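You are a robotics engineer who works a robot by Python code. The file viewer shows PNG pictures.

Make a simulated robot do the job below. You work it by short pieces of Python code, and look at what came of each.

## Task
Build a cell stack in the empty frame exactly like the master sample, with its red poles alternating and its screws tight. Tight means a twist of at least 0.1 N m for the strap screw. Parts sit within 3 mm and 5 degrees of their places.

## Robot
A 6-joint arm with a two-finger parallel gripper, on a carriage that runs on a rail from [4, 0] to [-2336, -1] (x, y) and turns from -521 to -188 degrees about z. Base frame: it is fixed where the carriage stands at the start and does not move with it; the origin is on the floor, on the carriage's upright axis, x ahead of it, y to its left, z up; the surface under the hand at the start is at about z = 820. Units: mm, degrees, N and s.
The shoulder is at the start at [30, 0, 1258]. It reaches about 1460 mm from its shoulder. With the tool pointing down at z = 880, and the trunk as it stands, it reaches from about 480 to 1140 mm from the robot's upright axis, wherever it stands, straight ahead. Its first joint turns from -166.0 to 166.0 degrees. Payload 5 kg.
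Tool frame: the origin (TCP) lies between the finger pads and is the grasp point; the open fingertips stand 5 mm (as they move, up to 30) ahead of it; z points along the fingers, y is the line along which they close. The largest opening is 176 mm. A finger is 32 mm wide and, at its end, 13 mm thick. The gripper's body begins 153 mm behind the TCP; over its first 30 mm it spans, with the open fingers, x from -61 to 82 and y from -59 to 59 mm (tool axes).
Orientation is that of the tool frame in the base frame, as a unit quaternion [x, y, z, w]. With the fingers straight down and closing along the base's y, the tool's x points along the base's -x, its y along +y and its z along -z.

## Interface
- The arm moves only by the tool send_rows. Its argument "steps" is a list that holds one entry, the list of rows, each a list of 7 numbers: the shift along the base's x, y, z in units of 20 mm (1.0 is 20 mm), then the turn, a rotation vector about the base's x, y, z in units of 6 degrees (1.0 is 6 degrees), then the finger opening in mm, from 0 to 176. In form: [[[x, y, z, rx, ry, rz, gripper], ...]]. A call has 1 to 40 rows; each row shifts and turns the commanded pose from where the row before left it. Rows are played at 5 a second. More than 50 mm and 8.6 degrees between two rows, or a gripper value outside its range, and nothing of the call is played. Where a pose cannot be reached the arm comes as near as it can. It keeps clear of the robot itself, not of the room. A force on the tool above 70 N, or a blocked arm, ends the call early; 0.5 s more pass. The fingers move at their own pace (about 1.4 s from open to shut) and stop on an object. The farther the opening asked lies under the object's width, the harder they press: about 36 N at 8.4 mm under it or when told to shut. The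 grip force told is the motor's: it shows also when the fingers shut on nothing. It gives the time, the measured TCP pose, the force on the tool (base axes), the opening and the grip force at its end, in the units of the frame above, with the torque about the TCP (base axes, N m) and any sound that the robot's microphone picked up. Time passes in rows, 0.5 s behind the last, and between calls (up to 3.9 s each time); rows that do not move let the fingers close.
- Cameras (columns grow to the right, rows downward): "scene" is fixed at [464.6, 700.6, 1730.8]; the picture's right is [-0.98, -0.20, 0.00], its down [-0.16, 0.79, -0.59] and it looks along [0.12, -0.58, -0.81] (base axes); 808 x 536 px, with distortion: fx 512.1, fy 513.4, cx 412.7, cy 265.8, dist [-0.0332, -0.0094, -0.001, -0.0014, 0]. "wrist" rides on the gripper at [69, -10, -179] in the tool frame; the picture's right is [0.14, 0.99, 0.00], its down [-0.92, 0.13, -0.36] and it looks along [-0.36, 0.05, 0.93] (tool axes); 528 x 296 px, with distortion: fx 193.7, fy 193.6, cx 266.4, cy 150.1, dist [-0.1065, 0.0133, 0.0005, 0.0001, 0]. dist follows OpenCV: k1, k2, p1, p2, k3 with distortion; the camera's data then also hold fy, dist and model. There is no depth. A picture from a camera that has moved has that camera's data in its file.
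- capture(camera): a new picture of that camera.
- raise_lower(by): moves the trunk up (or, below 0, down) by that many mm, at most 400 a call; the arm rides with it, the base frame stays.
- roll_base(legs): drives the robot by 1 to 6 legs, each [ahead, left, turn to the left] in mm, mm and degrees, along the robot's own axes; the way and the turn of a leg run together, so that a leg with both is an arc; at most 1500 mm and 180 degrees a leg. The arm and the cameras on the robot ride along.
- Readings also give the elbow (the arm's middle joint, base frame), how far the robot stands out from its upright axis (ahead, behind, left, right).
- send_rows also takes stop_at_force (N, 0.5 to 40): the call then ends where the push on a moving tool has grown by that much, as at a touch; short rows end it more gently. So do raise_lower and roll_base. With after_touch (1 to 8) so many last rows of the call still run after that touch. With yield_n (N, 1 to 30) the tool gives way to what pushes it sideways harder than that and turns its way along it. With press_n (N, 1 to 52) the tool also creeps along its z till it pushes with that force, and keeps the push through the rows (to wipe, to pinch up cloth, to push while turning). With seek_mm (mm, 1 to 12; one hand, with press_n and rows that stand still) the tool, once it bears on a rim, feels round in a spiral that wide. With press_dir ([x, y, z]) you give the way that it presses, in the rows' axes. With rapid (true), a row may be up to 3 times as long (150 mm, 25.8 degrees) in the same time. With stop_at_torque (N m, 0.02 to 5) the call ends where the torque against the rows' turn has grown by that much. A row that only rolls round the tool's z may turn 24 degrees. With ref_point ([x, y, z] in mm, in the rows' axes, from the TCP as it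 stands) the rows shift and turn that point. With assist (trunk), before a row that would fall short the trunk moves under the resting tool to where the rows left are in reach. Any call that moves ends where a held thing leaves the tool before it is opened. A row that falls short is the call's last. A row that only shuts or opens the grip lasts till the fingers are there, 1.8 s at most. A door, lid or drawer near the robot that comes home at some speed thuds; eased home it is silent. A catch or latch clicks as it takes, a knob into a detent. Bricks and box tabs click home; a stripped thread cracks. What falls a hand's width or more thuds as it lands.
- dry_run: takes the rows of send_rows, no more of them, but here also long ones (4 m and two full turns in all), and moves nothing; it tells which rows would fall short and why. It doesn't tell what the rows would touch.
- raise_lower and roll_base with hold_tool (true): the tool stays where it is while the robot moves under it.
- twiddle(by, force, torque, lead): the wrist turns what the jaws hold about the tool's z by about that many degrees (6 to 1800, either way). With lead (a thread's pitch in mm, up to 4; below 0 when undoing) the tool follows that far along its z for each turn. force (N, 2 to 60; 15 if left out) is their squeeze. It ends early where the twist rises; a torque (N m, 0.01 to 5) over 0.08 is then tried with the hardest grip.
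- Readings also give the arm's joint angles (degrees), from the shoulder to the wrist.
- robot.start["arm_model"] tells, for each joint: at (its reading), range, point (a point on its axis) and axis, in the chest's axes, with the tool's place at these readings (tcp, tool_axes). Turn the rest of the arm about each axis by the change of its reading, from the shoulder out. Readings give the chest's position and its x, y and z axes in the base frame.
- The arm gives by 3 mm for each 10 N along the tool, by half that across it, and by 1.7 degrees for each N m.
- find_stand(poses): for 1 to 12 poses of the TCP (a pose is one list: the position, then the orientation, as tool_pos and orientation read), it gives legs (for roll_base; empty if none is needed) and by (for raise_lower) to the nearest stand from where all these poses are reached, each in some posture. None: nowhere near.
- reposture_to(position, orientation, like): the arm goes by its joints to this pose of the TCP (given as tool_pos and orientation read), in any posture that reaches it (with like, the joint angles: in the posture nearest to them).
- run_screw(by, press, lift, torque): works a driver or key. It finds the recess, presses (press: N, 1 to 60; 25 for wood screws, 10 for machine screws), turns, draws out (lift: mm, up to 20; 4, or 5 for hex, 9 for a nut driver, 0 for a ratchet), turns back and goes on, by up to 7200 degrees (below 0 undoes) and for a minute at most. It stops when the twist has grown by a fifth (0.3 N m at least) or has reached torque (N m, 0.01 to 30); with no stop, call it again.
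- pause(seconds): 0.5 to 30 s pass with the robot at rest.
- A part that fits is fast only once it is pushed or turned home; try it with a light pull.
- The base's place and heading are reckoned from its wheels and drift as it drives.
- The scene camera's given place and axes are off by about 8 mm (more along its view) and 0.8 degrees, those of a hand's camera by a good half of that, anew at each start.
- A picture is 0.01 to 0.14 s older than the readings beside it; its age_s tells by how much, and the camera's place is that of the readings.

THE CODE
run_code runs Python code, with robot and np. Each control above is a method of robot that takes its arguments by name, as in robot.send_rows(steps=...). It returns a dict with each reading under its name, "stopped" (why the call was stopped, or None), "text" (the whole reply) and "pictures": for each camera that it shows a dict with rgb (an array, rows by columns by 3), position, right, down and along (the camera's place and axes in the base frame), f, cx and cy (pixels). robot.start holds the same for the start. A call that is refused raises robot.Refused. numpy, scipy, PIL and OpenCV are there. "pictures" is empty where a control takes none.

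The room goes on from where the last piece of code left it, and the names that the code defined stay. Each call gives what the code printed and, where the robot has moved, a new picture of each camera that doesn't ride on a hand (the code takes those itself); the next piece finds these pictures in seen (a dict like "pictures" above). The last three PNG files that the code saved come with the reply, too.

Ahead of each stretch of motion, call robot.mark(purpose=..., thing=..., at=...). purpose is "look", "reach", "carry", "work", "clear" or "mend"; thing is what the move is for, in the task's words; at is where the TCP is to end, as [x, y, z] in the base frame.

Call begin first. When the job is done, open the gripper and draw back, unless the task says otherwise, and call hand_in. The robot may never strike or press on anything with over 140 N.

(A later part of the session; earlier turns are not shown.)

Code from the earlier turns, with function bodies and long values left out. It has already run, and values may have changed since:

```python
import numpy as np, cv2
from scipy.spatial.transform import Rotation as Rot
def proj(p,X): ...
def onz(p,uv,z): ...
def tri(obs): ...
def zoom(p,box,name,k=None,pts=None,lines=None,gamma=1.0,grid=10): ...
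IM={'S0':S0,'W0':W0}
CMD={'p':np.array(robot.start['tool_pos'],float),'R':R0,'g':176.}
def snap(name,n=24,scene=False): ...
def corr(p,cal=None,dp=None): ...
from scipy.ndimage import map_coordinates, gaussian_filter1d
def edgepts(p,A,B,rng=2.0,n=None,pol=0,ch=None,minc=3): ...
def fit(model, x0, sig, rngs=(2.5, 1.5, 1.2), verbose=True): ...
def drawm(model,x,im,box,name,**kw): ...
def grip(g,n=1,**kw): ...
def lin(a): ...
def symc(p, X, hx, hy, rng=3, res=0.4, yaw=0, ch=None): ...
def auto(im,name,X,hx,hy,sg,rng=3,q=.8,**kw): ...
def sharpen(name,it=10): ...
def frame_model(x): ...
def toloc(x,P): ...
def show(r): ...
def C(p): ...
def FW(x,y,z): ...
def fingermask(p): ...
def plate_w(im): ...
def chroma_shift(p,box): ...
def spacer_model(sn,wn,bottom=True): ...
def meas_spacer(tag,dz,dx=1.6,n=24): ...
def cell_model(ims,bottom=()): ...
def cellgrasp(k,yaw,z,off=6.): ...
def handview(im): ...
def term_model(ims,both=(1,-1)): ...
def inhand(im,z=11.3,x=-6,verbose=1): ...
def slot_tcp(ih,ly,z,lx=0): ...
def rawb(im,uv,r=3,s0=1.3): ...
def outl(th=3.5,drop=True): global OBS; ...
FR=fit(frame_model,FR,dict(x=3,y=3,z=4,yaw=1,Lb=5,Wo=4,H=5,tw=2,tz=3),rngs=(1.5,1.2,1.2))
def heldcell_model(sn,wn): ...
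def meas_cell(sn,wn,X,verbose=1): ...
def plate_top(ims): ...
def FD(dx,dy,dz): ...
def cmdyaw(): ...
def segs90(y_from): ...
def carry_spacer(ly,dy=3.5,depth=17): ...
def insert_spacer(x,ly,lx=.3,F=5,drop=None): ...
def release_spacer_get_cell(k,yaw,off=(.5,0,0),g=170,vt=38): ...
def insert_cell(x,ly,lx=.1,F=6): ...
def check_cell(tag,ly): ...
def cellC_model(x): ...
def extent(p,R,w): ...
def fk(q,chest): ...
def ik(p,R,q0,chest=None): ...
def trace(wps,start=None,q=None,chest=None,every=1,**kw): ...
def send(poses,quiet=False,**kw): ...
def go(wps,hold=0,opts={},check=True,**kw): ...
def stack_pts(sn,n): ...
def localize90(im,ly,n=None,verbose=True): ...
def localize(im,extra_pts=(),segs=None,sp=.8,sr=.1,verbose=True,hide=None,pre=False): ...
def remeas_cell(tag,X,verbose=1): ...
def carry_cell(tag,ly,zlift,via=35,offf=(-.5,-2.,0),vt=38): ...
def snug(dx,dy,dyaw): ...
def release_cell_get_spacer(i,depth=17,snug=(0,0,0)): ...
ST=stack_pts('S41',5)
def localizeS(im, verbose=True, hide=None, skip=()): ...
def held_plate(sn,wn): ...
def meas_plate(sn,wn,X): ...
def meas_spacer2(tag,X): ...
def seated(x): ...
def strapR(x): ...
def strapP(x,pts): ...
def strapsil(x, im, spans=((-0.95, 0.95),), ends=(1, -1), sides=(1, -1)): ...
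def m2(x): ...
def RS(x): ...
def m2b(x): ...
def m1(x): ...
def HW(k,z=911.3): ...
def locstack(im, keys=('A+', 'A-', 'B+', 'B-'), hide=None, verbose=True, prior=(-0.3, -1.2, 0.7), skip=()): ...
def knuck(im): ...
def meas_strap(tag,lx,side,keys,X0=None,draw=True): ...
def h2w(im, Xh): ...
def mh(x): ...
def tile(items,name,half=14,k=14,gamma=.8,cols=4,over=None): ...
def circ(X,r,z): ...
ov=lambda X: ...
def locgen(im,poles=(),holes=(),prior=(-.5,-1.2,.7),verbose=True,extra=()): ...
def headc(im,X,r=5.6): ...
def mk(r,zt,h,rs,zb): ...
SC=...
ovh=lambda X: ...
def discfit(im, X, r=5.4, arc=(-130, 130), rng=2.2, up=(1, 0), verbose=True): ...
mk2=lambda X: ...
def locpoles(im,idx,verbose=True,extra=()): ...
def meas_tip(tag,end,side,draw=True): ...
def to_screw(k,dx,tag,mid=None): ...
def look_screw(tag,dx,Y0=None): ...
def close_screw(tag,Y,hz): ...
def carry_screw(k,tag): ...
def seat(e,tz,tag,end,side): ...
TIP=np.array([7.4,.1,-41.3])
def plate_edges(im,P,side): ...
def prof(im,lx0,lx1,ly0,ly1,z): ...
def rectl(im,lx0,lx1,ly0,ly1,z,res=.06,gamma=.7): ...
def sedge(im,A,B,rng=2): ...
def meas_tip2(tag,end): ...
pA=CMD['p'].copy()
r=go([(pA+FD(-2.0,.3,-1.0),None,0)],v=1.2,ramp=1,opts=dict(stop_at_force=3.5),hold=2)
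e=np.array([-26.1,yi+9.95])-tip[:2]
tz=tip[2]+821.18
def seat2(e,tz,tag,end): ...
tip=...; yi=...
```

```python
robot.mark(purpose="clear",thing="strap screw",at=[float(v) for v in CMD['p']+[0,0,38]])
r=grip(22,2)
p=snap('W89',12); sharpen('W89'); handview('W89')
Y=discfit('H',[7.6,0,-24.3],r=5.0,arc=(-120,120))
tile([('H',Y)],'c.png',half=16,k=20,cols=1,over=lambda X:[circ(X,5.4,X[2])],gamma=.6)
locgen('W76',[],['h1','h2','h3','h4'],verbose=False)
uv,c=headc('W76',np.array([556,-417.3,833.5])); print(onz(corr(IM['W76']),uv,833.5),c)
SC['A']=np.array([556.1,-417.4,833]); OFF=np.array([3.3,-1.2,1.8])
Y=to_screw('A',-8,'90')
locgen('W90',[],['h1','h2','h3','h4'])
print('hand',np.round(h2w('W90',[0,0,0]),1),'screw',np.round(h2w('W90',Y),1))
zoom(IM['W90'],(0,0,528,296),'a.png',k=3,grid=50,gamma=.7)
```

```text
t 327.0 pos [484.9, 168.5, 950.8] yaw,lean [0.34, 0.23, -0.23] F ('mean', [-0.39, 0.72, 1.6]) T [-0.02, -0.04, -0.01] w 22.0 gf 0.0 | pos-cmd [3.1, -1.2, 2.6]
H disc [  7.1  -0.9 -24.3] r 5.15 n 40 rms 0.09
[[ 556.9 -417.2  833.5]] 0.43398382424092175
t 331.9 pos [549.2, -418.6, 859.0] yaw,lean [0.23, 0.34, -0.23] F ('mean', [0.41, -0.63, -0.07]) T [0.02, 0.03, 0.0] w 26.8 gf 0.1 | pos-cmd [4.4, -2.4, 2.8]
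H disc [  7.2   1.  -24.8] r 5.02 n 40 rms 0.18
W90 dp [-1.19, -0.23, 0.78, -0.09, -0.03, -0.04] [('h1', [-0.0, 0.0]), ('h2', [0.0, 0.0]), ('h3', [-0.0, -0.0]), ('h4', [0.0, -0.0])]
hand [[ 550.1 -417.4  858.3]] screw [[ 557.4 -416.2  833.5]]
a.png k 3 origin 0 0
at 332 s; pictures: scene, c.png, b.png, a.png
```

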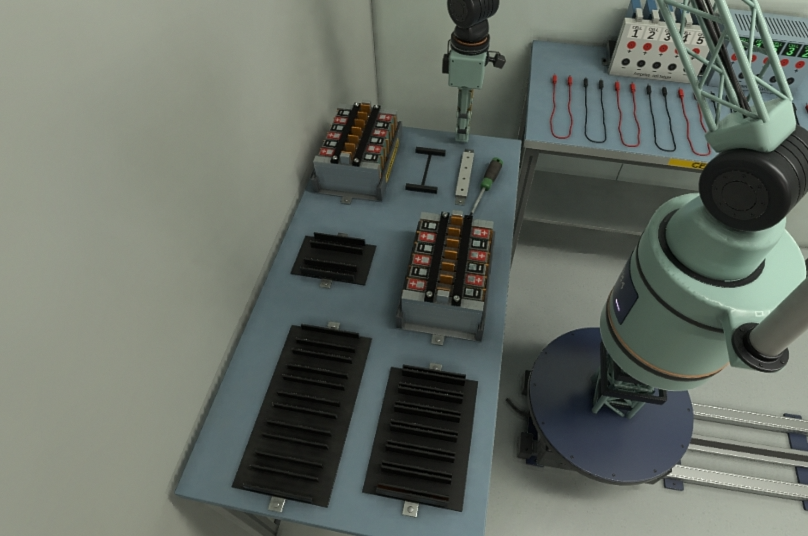

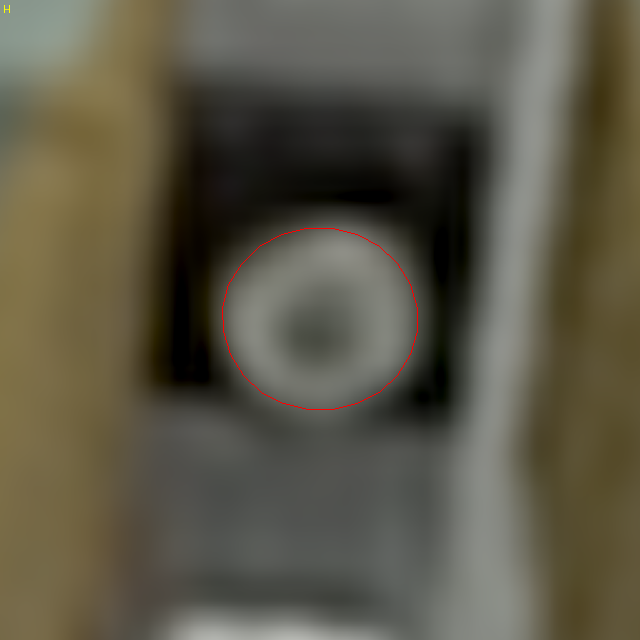

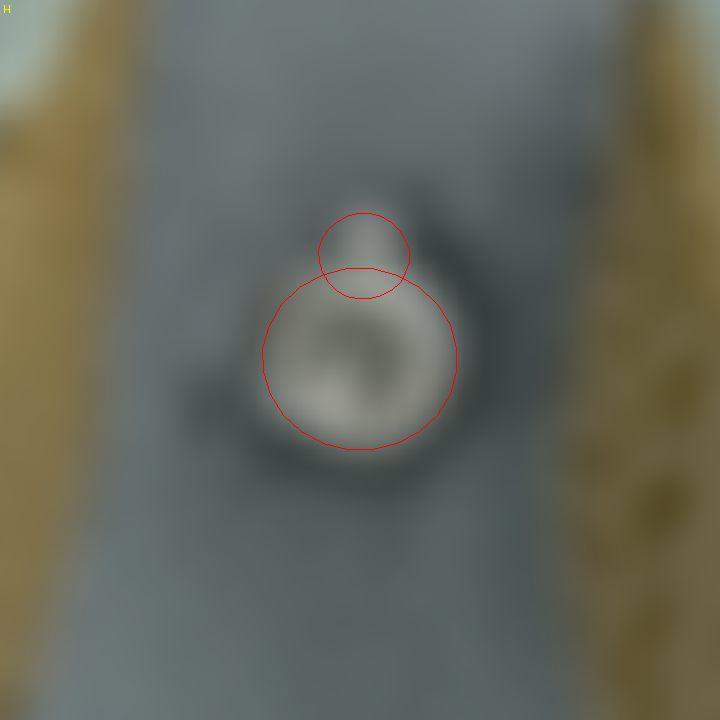

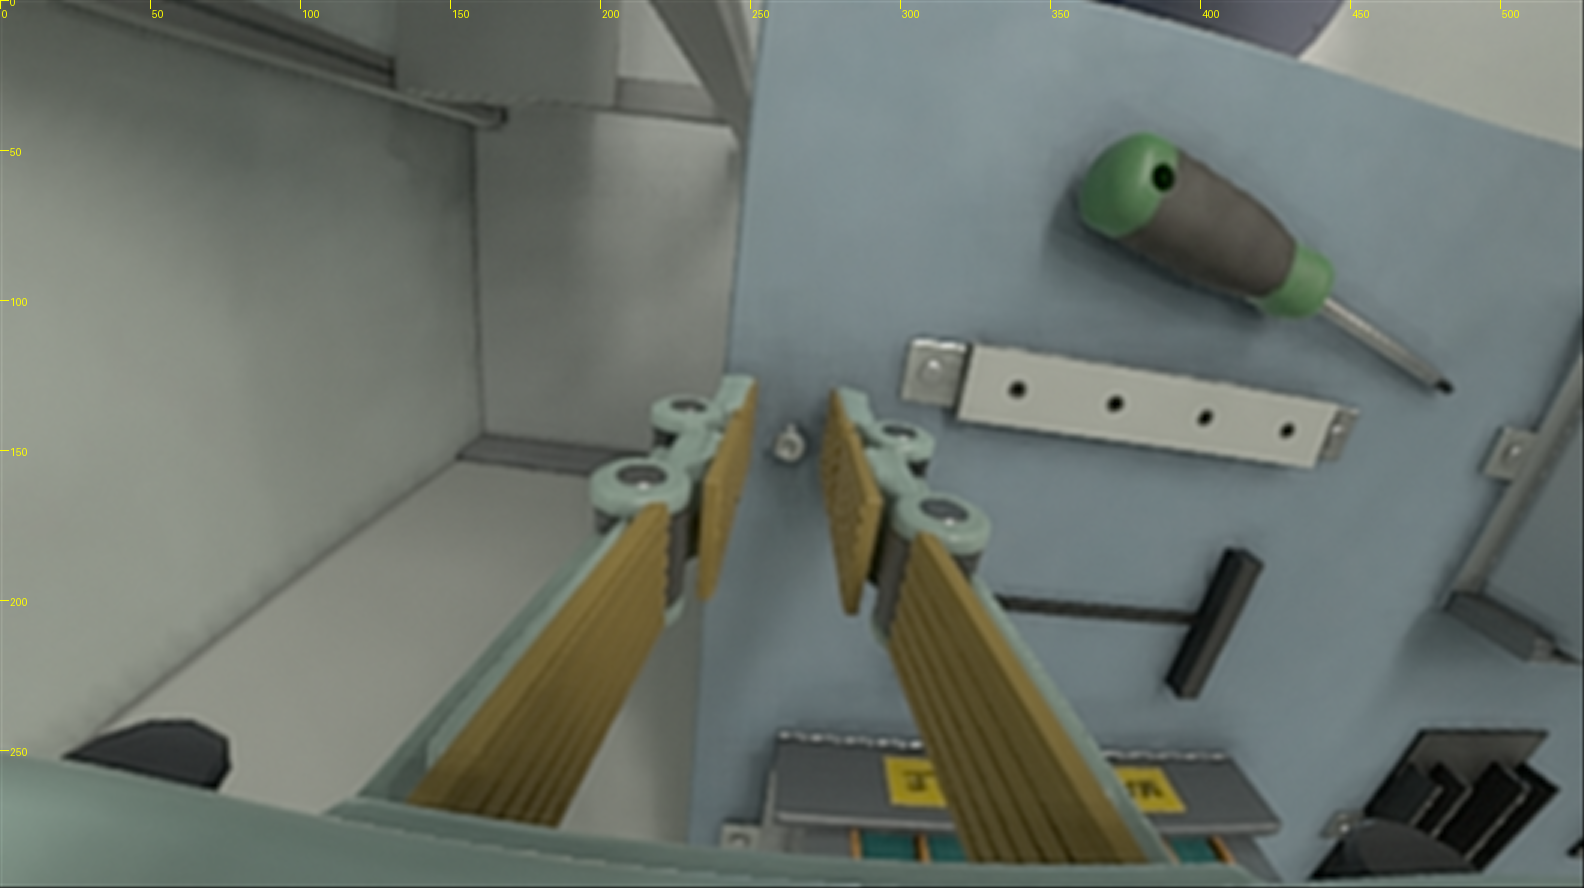

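```python
r=go([(CMD['p']+[-.3,1.0,0],None,19)],v=2,ramp=1,hold=2)
Y=look_screw('91',-8,[7.5,0.1,-24.8])
locgen('W91',[],['h1','h2','h3','h4']); hz=h2w('W91',[0,0,0])[0][2]; print(hz)
if abs(Y[1])<.8:
    Yh=Y.copy(); r,Y2=close_screw('92',Y*[1,0 if abs(Y[1])<.5 else 1,1],hz)
    locgen('W92',[],['h1','h2','h3','h4']); print(h2w('W92',[0,0,0]))
snap('S92',16,scene=True);
```

```text
t 333.1 pos [546.9, -416.2, 859.3] yaw,lean [0.23, 0.34, -0.23] F ('mean', [-0.26, 0.48, -0.44]) T [-0.05, 0.0, 0.02] w 19.0 gf 0.1 | pos-cmd [2.4, -1.0, 3.1]
H disc [  8.2   0.  -24.8] r 5.0 n 40 rms 0.23
W91 dp [-0.52, -0.01, 0.41, -0.1, 0.04, 0.07] [('h1', [-0.0, -0.0]), ('h2', [0.0, -0.0]), ('h3', [-0.0, 0.0]), ('h4', [0.0, -0.0])]
858.947382741149
t 334.1 pos [547.4, -416.1, 859.3] yaw,lean [0.23, 0.34, -0.23] F ('mean', [0.17, -0.22, -0.16]) T [0.0, 0.0, 0.01] w 10.8 gf 35.6 | pos-cmd [2.9, -0.9, 3.1]
H disc [  7.6   1.  -25.4] r 5.01 n 40 rms 0.23
W92 dp [-0.29, -0.03, 0.57, -0.1, 0.04, 0.07] [('h1', [-0.0, 0.0]), ('h2', [0.0, -0.0]), ('h3', [-0.0, 0.0]), ('h4', [0.0, 0.0])]
[[ 549.3 -416.7  858.8]]
at 334 s; pictures: scene, b.png
```

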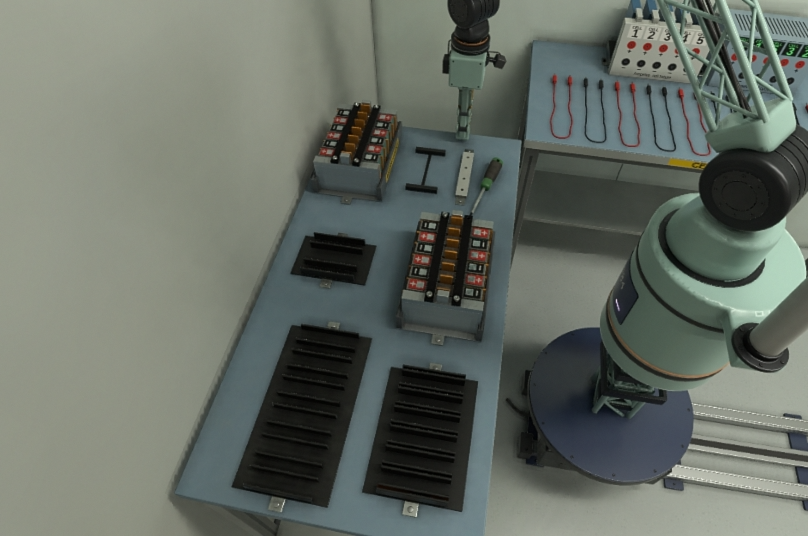

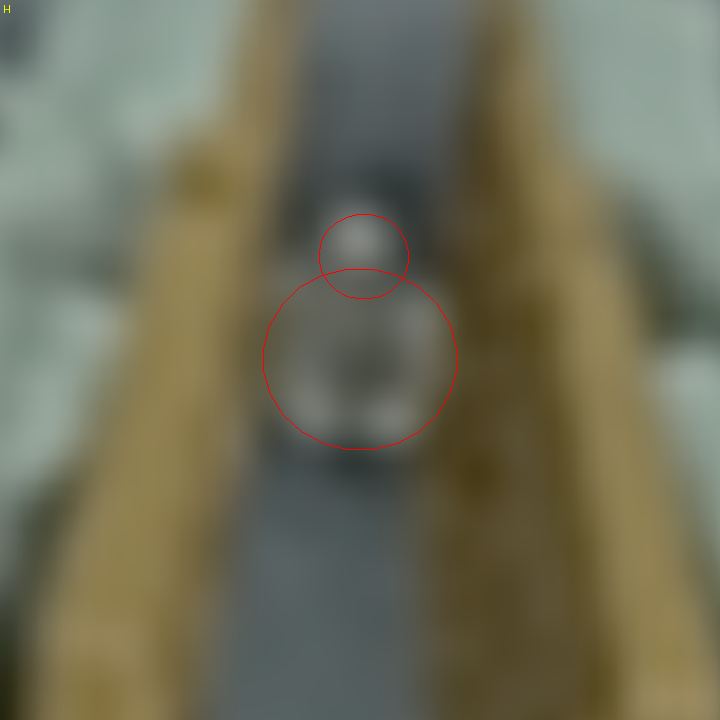

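```python
def ms(x): return strapsil(x,'S92',((-.95,-.5),(-.3,.7)),ends=(-1,))
def ms0(x): return strapsil(x,'S72',((-.95,-.5),(-.3,.7)),ends=(-1,))
c=FW(-24.5,-.5,918.8)
for m in (ms,):
    X2=fit(m,dict(x=c[0],y=c[1],z=c[2],yaw=90.6,pit=0,L=113.6,W=8.8,T=7.5),dict(x=4,y=4,yaw=1,W=1),verbose=2)
    print('strap',toloc(FR,[X2['x'],X2['y'],X2['z']]),'holes',np.round(toloc(FR,strapP(X2,[(-103.5,0,0),(103.5,0,0)])),2).tolist())
for im in ['S68','S61','S92']:
    print(im,np.round([sedge(im,FW(a,y,z),FW(b,y,z))[1] for a,b,y,z in [(45,74,-113.5,911.3),(-74,-45,-113.5,911.3),(-30,-19,-114,918.8),(21,31,-114,918.8),(40,74,112.8,911.3),(-74,-58,112.8,911.3)]],2))
zoom(IM['S92'],(415,200,500,240),'c.png',k=16,gamma=.6)
TIP=np.array([7.8,0,-42.4]); OFF=np.array([3.0,-1.3,1.3])
hw=FW(-24.3,-103.3,923.3)
robot.mark(purpose="carry",thing="strap screw",at=[float(v) for v in FW(-33.4,-103.1,951)])
t=hw-TIP-OFF; p0=CMD['p'].copy(); d=(t-p0); d[2]=0; d/=np.linalg.norm(d)
r=go([(p0+[0,0,20],None,0,10,25),(np.r_[(p0+d*60)[:2],992],None,0,65),((t[0],t[1],992),0.3,0,14),(t,0.3,0,0,14)],hold=2)
tip,yi=meas_tip2('93','A')
zoom(IM['W93'],(200,20,470,250),'b.png',k=5,grid=50,gamma=.7)
```

```text
{'x': (495.38, 0.16), 'y': (64.32, 0.41), 'yaw': (90.87, 0.16), 'W': (10.63, 0.17)}
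[('S92', 6, -0.12), ('S92', 15, 0.13), ('S92', 5, -0.01), ('S92', 13, -0.06), ('S92', 4, 0.01)]
strap [[-23.   -0.9  97.6]] holes [[-22.02, -104.37, 97.62], [-24.0, 102.62, 97.62]]
S68 [-113.2 -113.3 -113.     nan  112.6  112.7]
S61 [-113.4 -113.3    nan -114.3  112.6  112.7]
S92 [-113.6 -113.2 -114.5 -114.   112.3  113. ]
c.png k 16 origin 415 200
t 337.8 pos [488.1, -36.3, 967.5] yaw,lean [0.23, 0.34, -0.23] F ('mean', [0.01, 0.46, -0.15]) T [-0.01, -0.02, 0.0] w 10.8 gf 35.8 | pos-cmd [4.2, 0.5, 3.1]
W93 dp [-0.76, -0.83, 3.12, 0.01, -0.07, -0.03] [('*', [0.1, -0.0]), ('*', [-0.2, 0.1]), ('*', [0.1, 0.1]), ('*', [-0.0, 0.0]), ('*', [-0.1, -0.1]), ('*', [0.1, -0.1])]
inner -92.8 outer -113.2 -11.1 mark [-60.8 -76.7] tip [ -23.1 -101.9] z 923.2
a.png k 11 origin 235 85
b.png k 5 origin 200 20
at 338 s; pictures: scene, c.png, a.png, b.png
```

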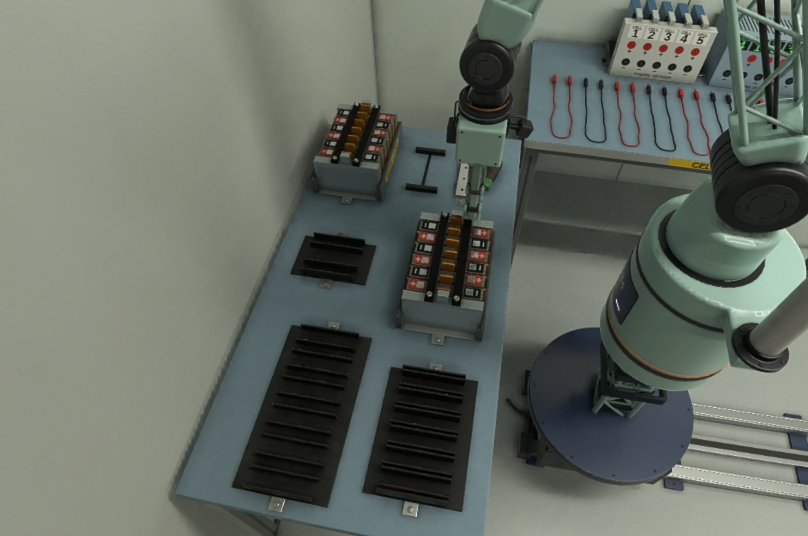

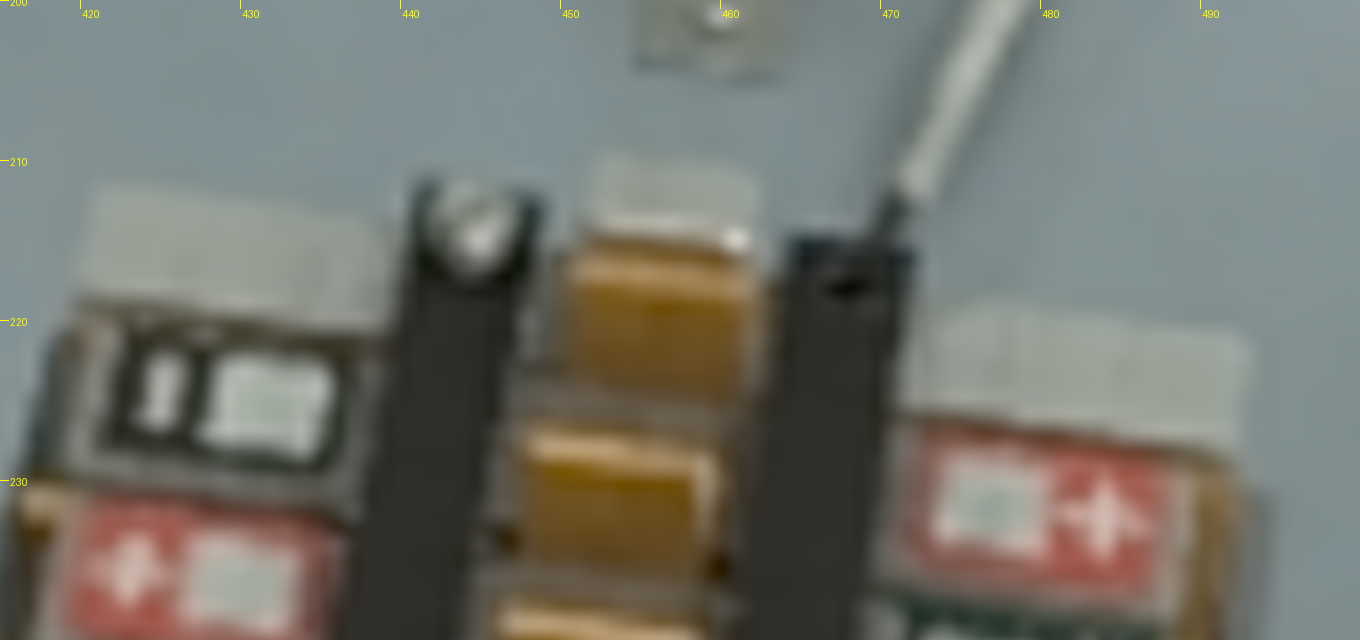

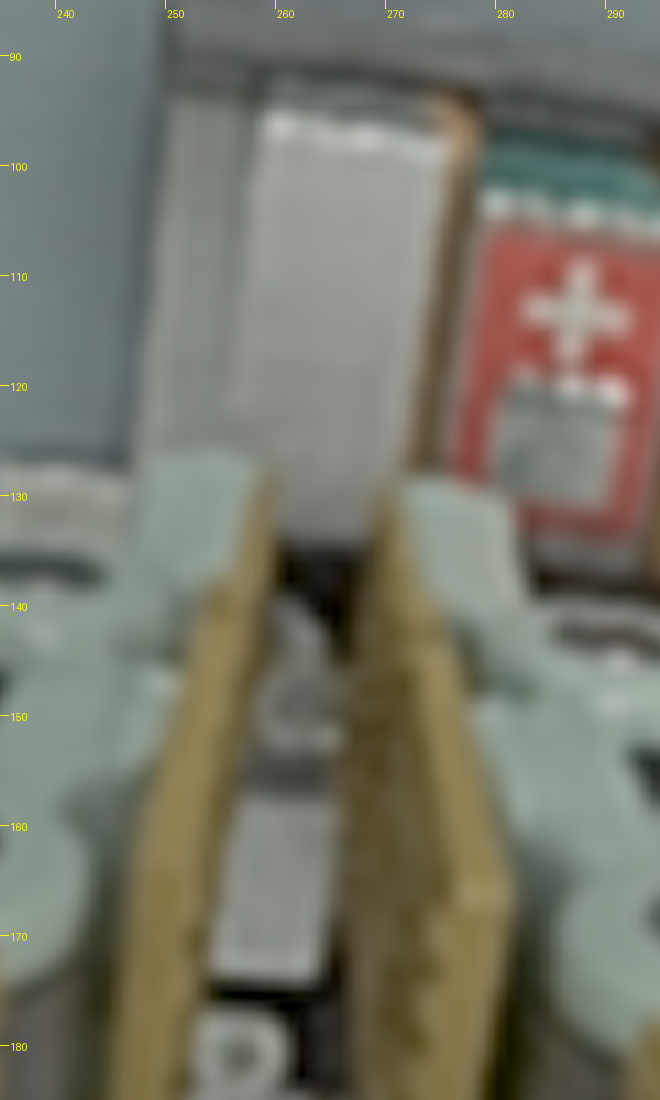

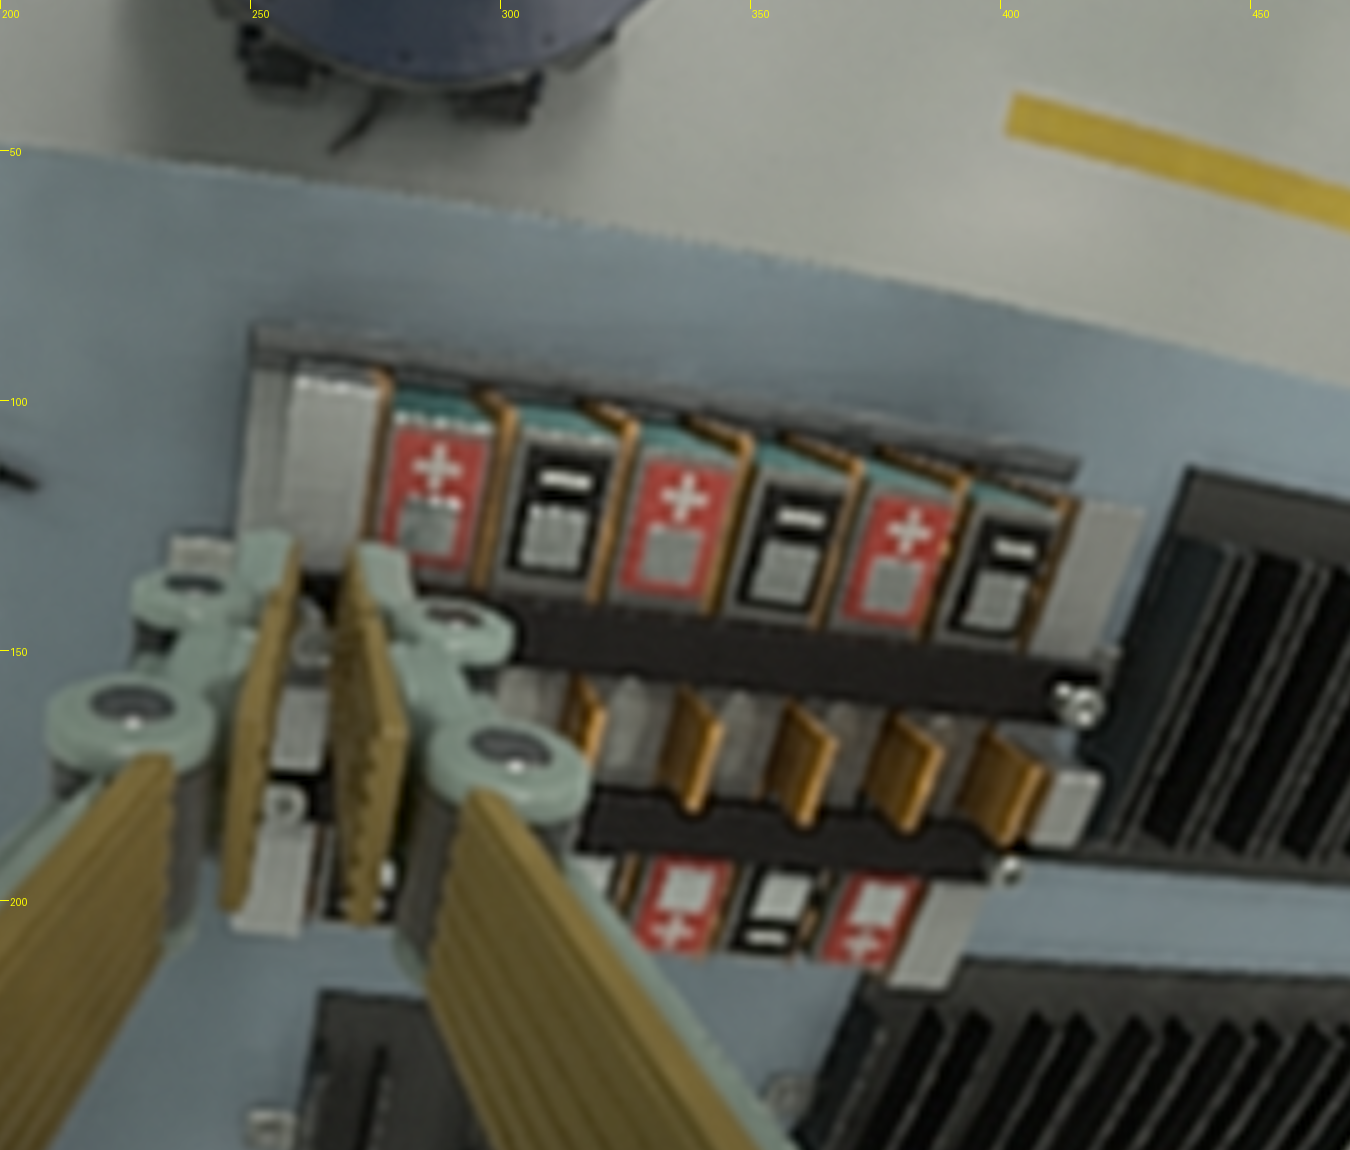

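```python
def mw(x): return strapsil(x,'W93',((-.4,.7),),ends=())
X2=fit(mw,dict(x=c[0],y=c[1],z=c[2],yaw=90.6,pit=0,L=113.6,W=8.9,T=7.5),dict(x=4,yaw=1,W=.5),verbose=2)
print('holes',np.round(toloc(FR,strapP(X2,[(-103.5,0,0),(103.5,0,0)])),2).tolist())
pA=CMD['p'].copy()
r=go([(pA+FD(-.7,-1.9,-1.5),None,0,.7),(pA+FD(-.7,-1.9,-8.7),None,0)],v=1.8,ramp=1,opts=dict(stop_at_force=3.5),hold=2)
tip,yi=meas_tip2('94','A')
```

```text
{'x': (493.38, 0.14), 'yaw': (90.95, 0.2), 'W': (8.8, 0.12)}
[('W93', 30, 0.01), ('W93', 29, -0.01)]
holes [[-23.86, -103.99, 97.62], [-26.15, 103.0, 97.62]]
t 339.8 pos [486.8, -38.2, 958.4] yaw,lean [0.23, 0.34, -0.23] F ('mean', [0.12, -0.31, -0.13]) T [-0.02, 0.0, 0.03] w 10.8 gf 35.4 | pos-cmd [3.6, 0.5, 2.7]
W94 dp [0.18, -1.01, 2.82, 0.03, 0.02, -0.14] [('*', [0.1, 0.1]), ('*', [-0.1, 0.1]), ('*', [0.0, 0.0]), ('*', [-0.0, -0.1]), ('*', [0.0, -0.1]), ('*', [0.0, -0.0])]
inner -92.9 outer -113.1 -9.9 mark [-60.9 -76.6] tip [ -23.9 -103.9] z 914.7
a.png k 11 origin 235 85
at 340 s; pictures: scene, a.png
```

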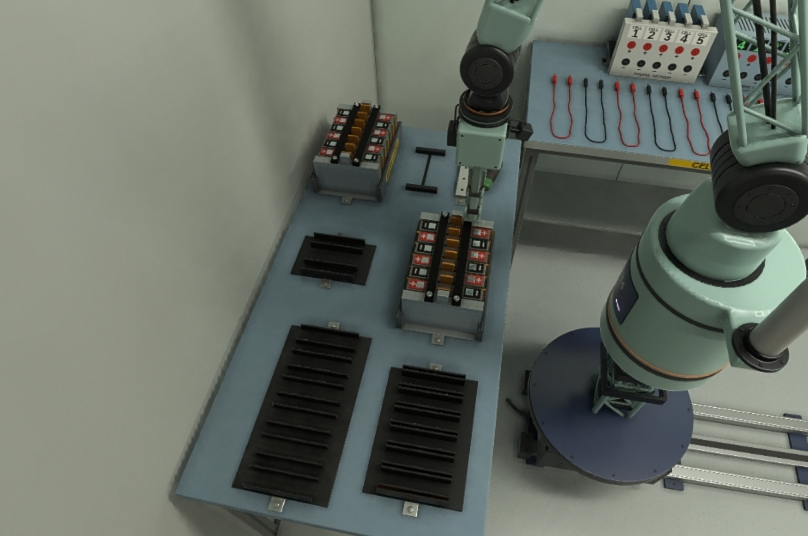

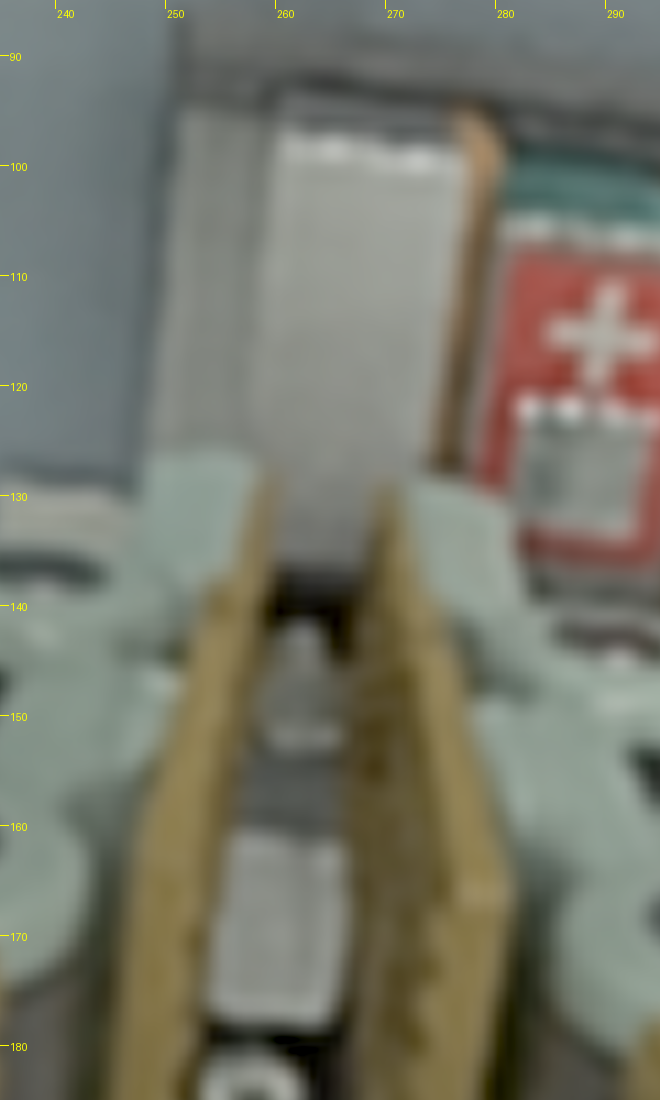

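```python
pA=CMD['p'].copy()
r=go([(pA+FD(-1.5,.6,-1.0),None,0)],v=1.2,ramp=1,opts=dict(stop_at_force=3.5),hold=2)
tip,yi=meas_tip2('95','A')
e=np.array([-25.35,yi-10.35])-tip[:2]; tz=tip[2]+821.18; print(e)
if not r['stopped'] and np.hypot(*e)<1.3:
    tip,yi=seat2(e*.8,tz,'96','A')
```

```text
t 341.0 pos [485.5, -38.1, 956.7] yaw,lean [0.23, 0.34, -0.23] F ('mean', [0.46, -0.17, -0.19]) T [0.01, 0.02, -0.02] w 10.8 gf 35.8 | pos-cmd [3.8, 0.0, 2.0]
W95 dp [-0.24, -0.77, 1.11, 0.01, 0.06, -0.07] [('*', [0.0, 0.1]), ('*', [-0.2, 0.0]), ('*', [0.0, 0.1]), ('*', [0.1, -0.0]), ('*', [-0.0, -0.2]), ('*', [0.1, -0.0])]
inner -93.0 outer -113.1 -9.2 mark [-61.  -76.7] tip [ -25.7 -103.8] z 914.2
a.png k 11 origin 235 85
[0.4 0.5]
t 342.9 pos [485.6, -37.9, 952.4] yaw,lean [0.23, 0.34, -0.23] F [0.3, -1.2, 0.1] T [0.03, 0.02, -0.01] w 10.8 gf 35.7 | pos-cmd [3.6, -0.2, 1.3]
  > stopped in row 7: the force on the tool changed by as much as was asked; the commanded pose now lies on the row's line, as far along as the tool got
W96 dp [-0.37, -0.35, 2.09, 0.03, -0.06, 0.04] [('*', [0.0, 0.2]), ('*', [0.1, -0.0]), ('*', [-0.0, 0.2]), ('*', [0.0, -0.1]), ('*', [-0.1, -0.1]), ('*', [-0.0, -0.0])]
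inner -92.8 outer -113.0 -10.4 mark [-61.  -76.5] tip [ -25.  -102.8] z 908.8
a.png k 11 origin 235 85
at 343 s; pictures: scene, a.png
```

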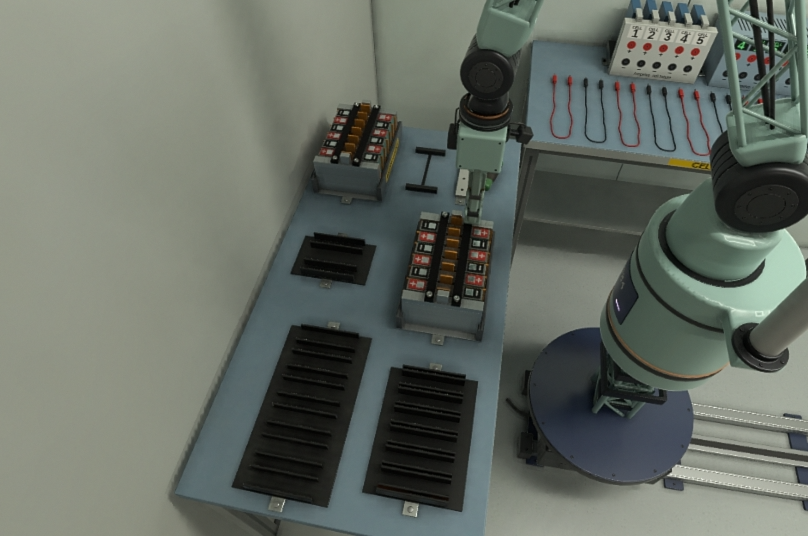

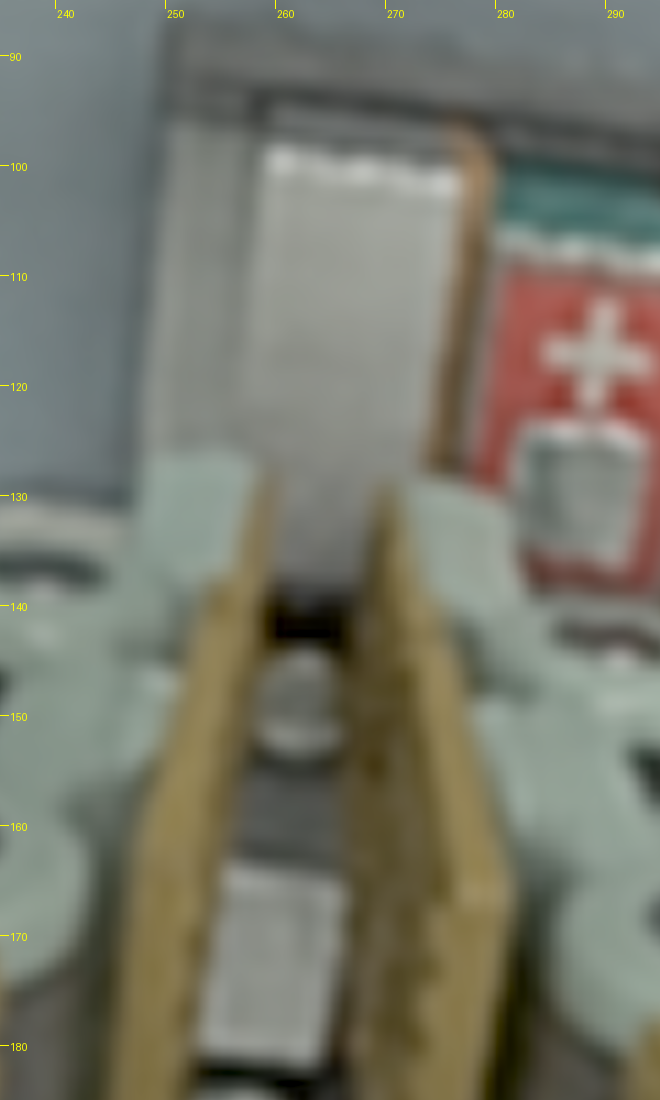

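```python
robot.mark(purpose="clear",thing="strap screw",at=[float(v) for v in CMD['p']+[0,0,38]])
r=grip(22,2)
p=snap('W97',12); sharpen('W97')
zoom(IM['W90'],(345,30,500,145),'a.png',k=9,gamma=.7)
zoom(IM['W76'],(220,0,425,90),'b.png',k=7,gamma=.7)
zoom(IM['W97'],(0,20,300,200),'c.png',k=5,gamma=.7)
```

```text
t 343.7 pos [485.6, -37.8, 952.4] yaw,lean [0.23, 0.34, -0.23] F ('mean', [0.19, -0.01, 0.13]) T [0.06, 0.03, 0.01] w 21.4 gf 0.1 | pos-cmd [3.6, -0.1, 1.3]
a.png k 9 origin 345 30
b.png k 7 origin 220 0
c.png k 5 origin 0 20
at 344 s; pictures: scene, a.png, b.png, c.png
```

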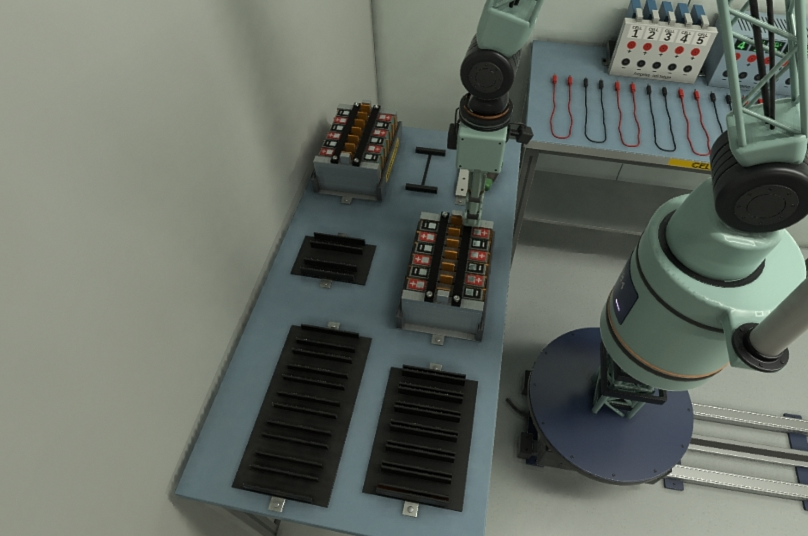

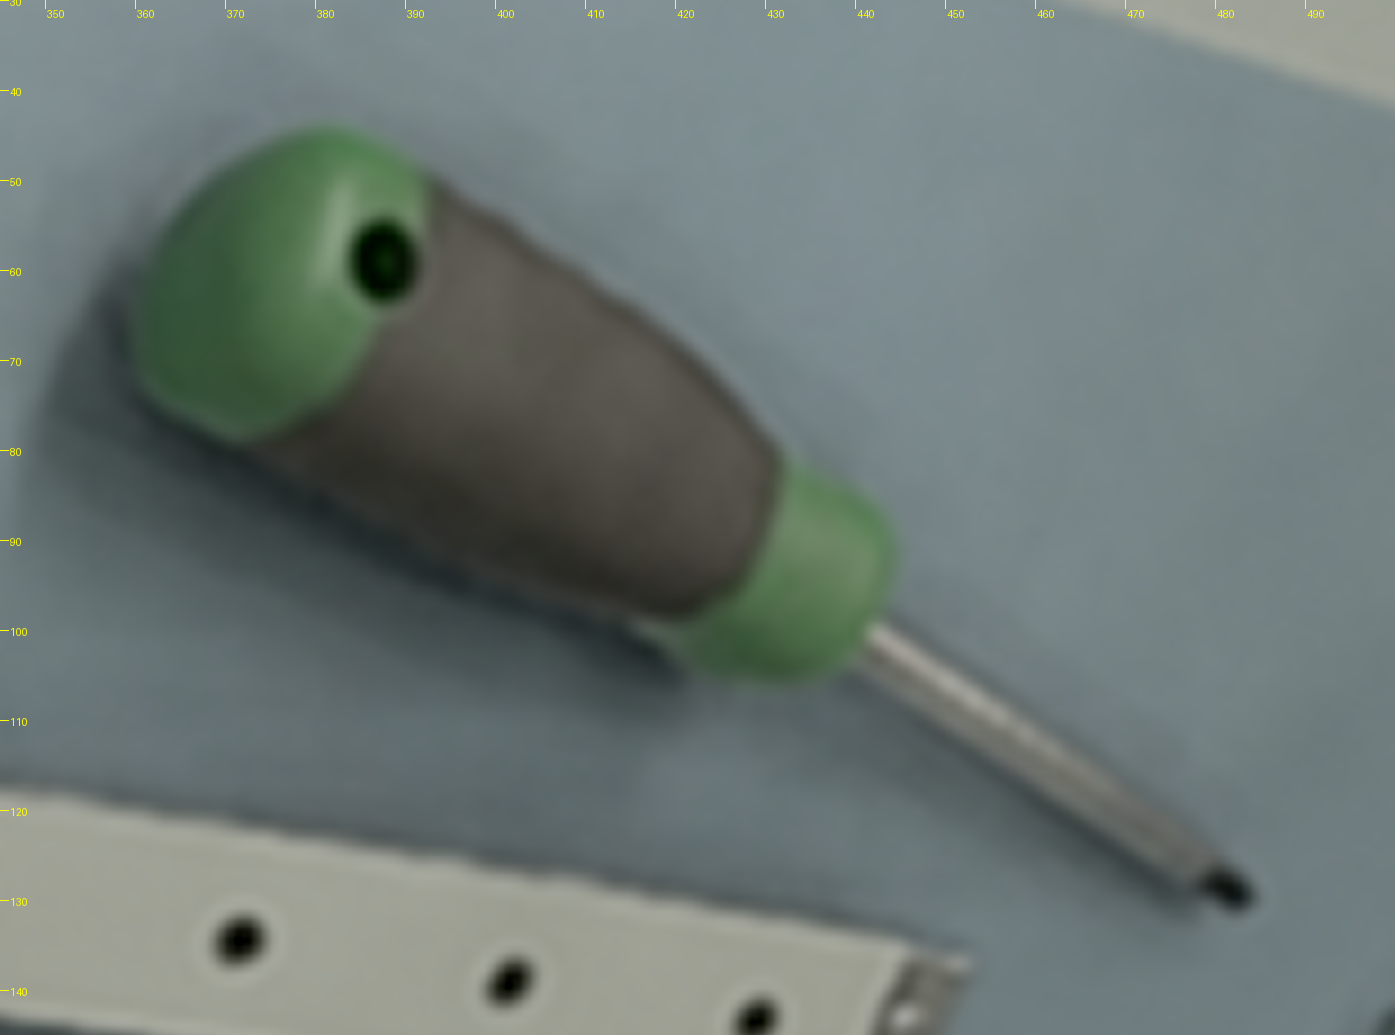

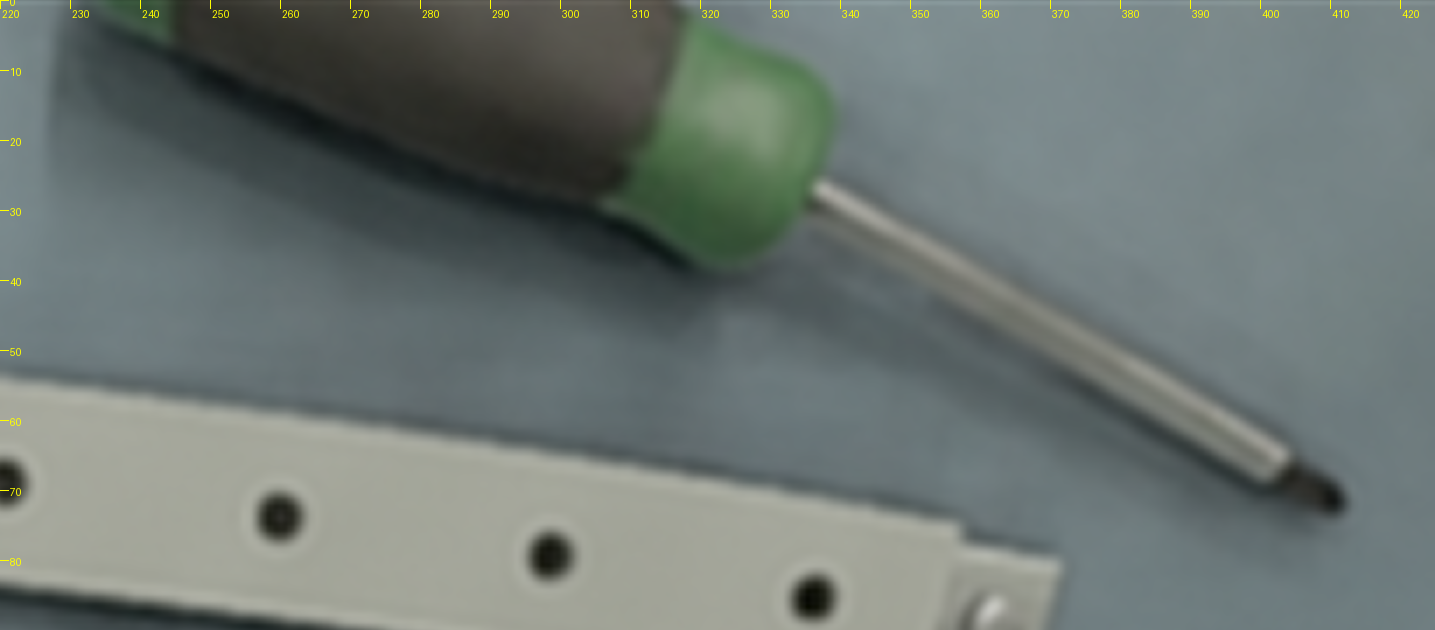

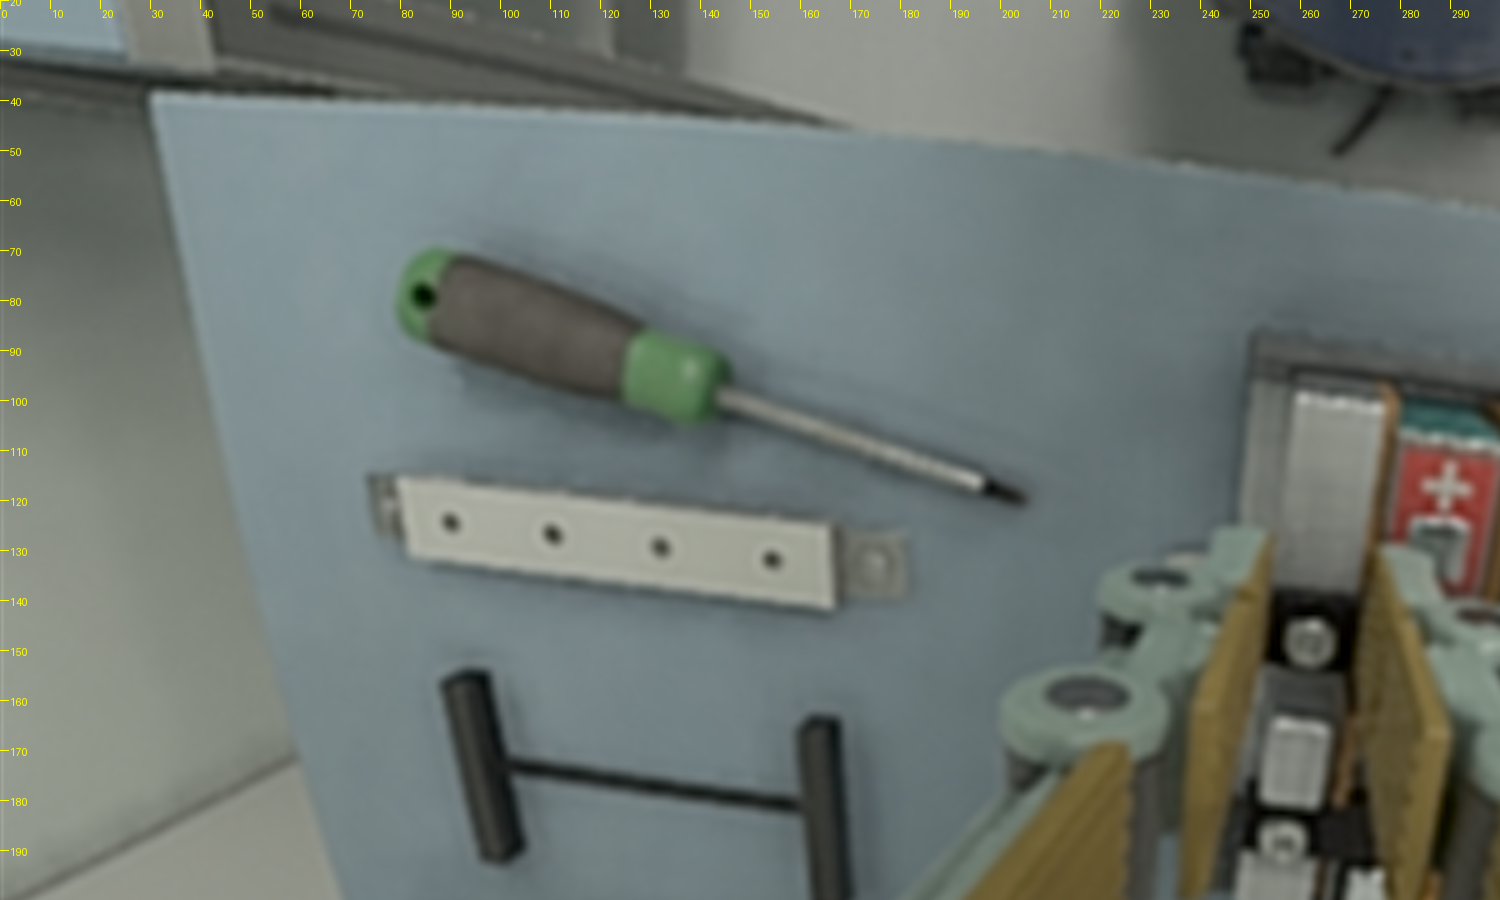

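```python
locgen('W97',[ST[1][0],ST[2][0],ST[3][0],ST[4][0],ST[3][1],ST[4][1]],['h1','h2','h3','h4'])
tp,res=tri([(corr(IM['W90']),np.array([483.8,130.3])),(corr(IM['W76']),np.array([412.0,71.8])),(corr(IM['W97']),np.array([205.3,120.2]))]); print(tp,res)
hh,res=tri([(corr(IM['W90']),np.array([387.7,58.9])),(corr(IM['W97']),np.array([84.6,79.0]))]); print(hh,res)
KN=[15,50,88,100,106,114,122,135,150,165,178,188]
def dax(x): return Rot.from_euler('ZY',[x['yaw'],x['pit']],degrees=True).apply([1,0,0])   # butt -> tip; pit>0: tip lower
def dsil(x,im,kn=None,sides=(1,-1)):
    a=dax(x); T=np.array([x['x'],x['y'],x['z']]); C=corr(IM[im])['position']; out=[]
    for s0,s1 in kn or [(15,50),(50,85)]+list(zip(KN[3:-1],KN[4:])):
        for sg in sides:
            P=[]
            for s in(s0,s1):
                r=x['rs'] if s1<95 else x['r%d'%s]; Q=T-a*s; n=np.cross(a,Q-C); n/=np.linalg.norm(n); P.append(Q+sg*r*n)
            out.append((im,*P,dict(minc=2)))
    return out
def md(x): return dsil(x,'W90')+dsil(x,'W97')+dsil(x,'S0')+dsil(x,'W1')+dsil(x,'W76',[(15,50),(50,85),(100,106),(106,114)])+dsil(x,'W61',list(zip(KN[3:-1],KN[4:])))
D0=dict(x=tp[0],y=tp[1],z=tp[2],yaw=75.5,pit=3,rs=3,r100=14,r106=14.5,r114=13.3,r122=13.3,r135=15.5,r150=17,r165=17,r178=16.5,r188=15.5)
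DR=fit(md,D0,dict(x=.5,y=.5,z=2,yaw=2,pit=2,rs=.5,**{k:2 for k in D0 if k[0]=='r' and k!='rs'}),rngs=(2.5,1.8,1.3))
a=dax(DR); T=np.array([DR['x'],DR['y'],DR['z']])
print([(s,round((T-a*s)[2]-DR['r%d'%s],1)) for s in KN[3:]], 'hole s',(T-hh)@a)
def rings(im,x=DR):
    a=dax(x); T=np.array([x['x'],x['y'],x['z']]); return proj(corr(IM[im]),[T-a*s for s in (0,10,92,200,205)])
drawm(md,DR,'W90',(345,30,500,145),'a.png',k=9,gamma=.7,pts=rings('W90'))
drawm(md,DR,'W97',(70,60,215,130),'b.png',k=9,gamma=.7,pts=rings('W97'))
drawm(md,DR,'S0',(455,150,515,225),'c.png',k=13,gamma=.7,pts=rings('S0'))
```

```text
W97 dp [-0.18, -0.37, 1.85, 0.03, -0.09, 0.03] [('*', [-0.1, 0.2]), ('*', [-0.0, -0.0]), ('*', [0.0, 0.1]), ('*', [0.1, -0.1]), ('*', [-0.1, -0.2]), ('*', [-0.0, -0.0]), ('h1', [-0.1, -0.0]), ('h2', [-0.0, 0.0]), ('h3', [-0.0, -0.1]), ('h4', [0.1, 0.1])]
[ 496.  -131.   822.9] [array([ 0.2, -0.2]), array([-0.2,  0.3]), array([-0., -0.])]
[ 447.5 -313.8  847.4] [array([ 0. , -0.1]), array([0. , 0.1])]
{'x': (495.87, 0.15), 'y': (-130.73, 0.41), 'z': (821.32, 0.32), 'yaw': (76.21, 0.06), 'pit': (3.77, 0.14), 'rs': (2.67, 0.05), 'r100': (8.73, 0.46), 'r106': (13.18, 0.23), 'r114': (13.51, 0.18), 'r122': (12.25, 0.19), 'r135': (14.69, 0.22), 'r150': (16.49, 0.18), 'r165': (16.5, 0.14), 'r178': (16.74, 0.15), 'r188': (16.4, 0.24)}
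[(100, np.float64(819.2)), (106, np.float64(815.1)), (114, np.float64(815.3)), (122, np.float64(817.1)), (135, np.float64(815.5)), (150, np.float64(814.7)), (165, np.float64(815.7)), (178, np.float64(816.3)), (188, np.float64(817.3))] hole s 190.67088711004953
a.png k 9 origin 345 30
b.png k 9 origin 70 60
c.png k 13 origin 455 150
at 344 s; pictures: a.png, b.png, c.png
```

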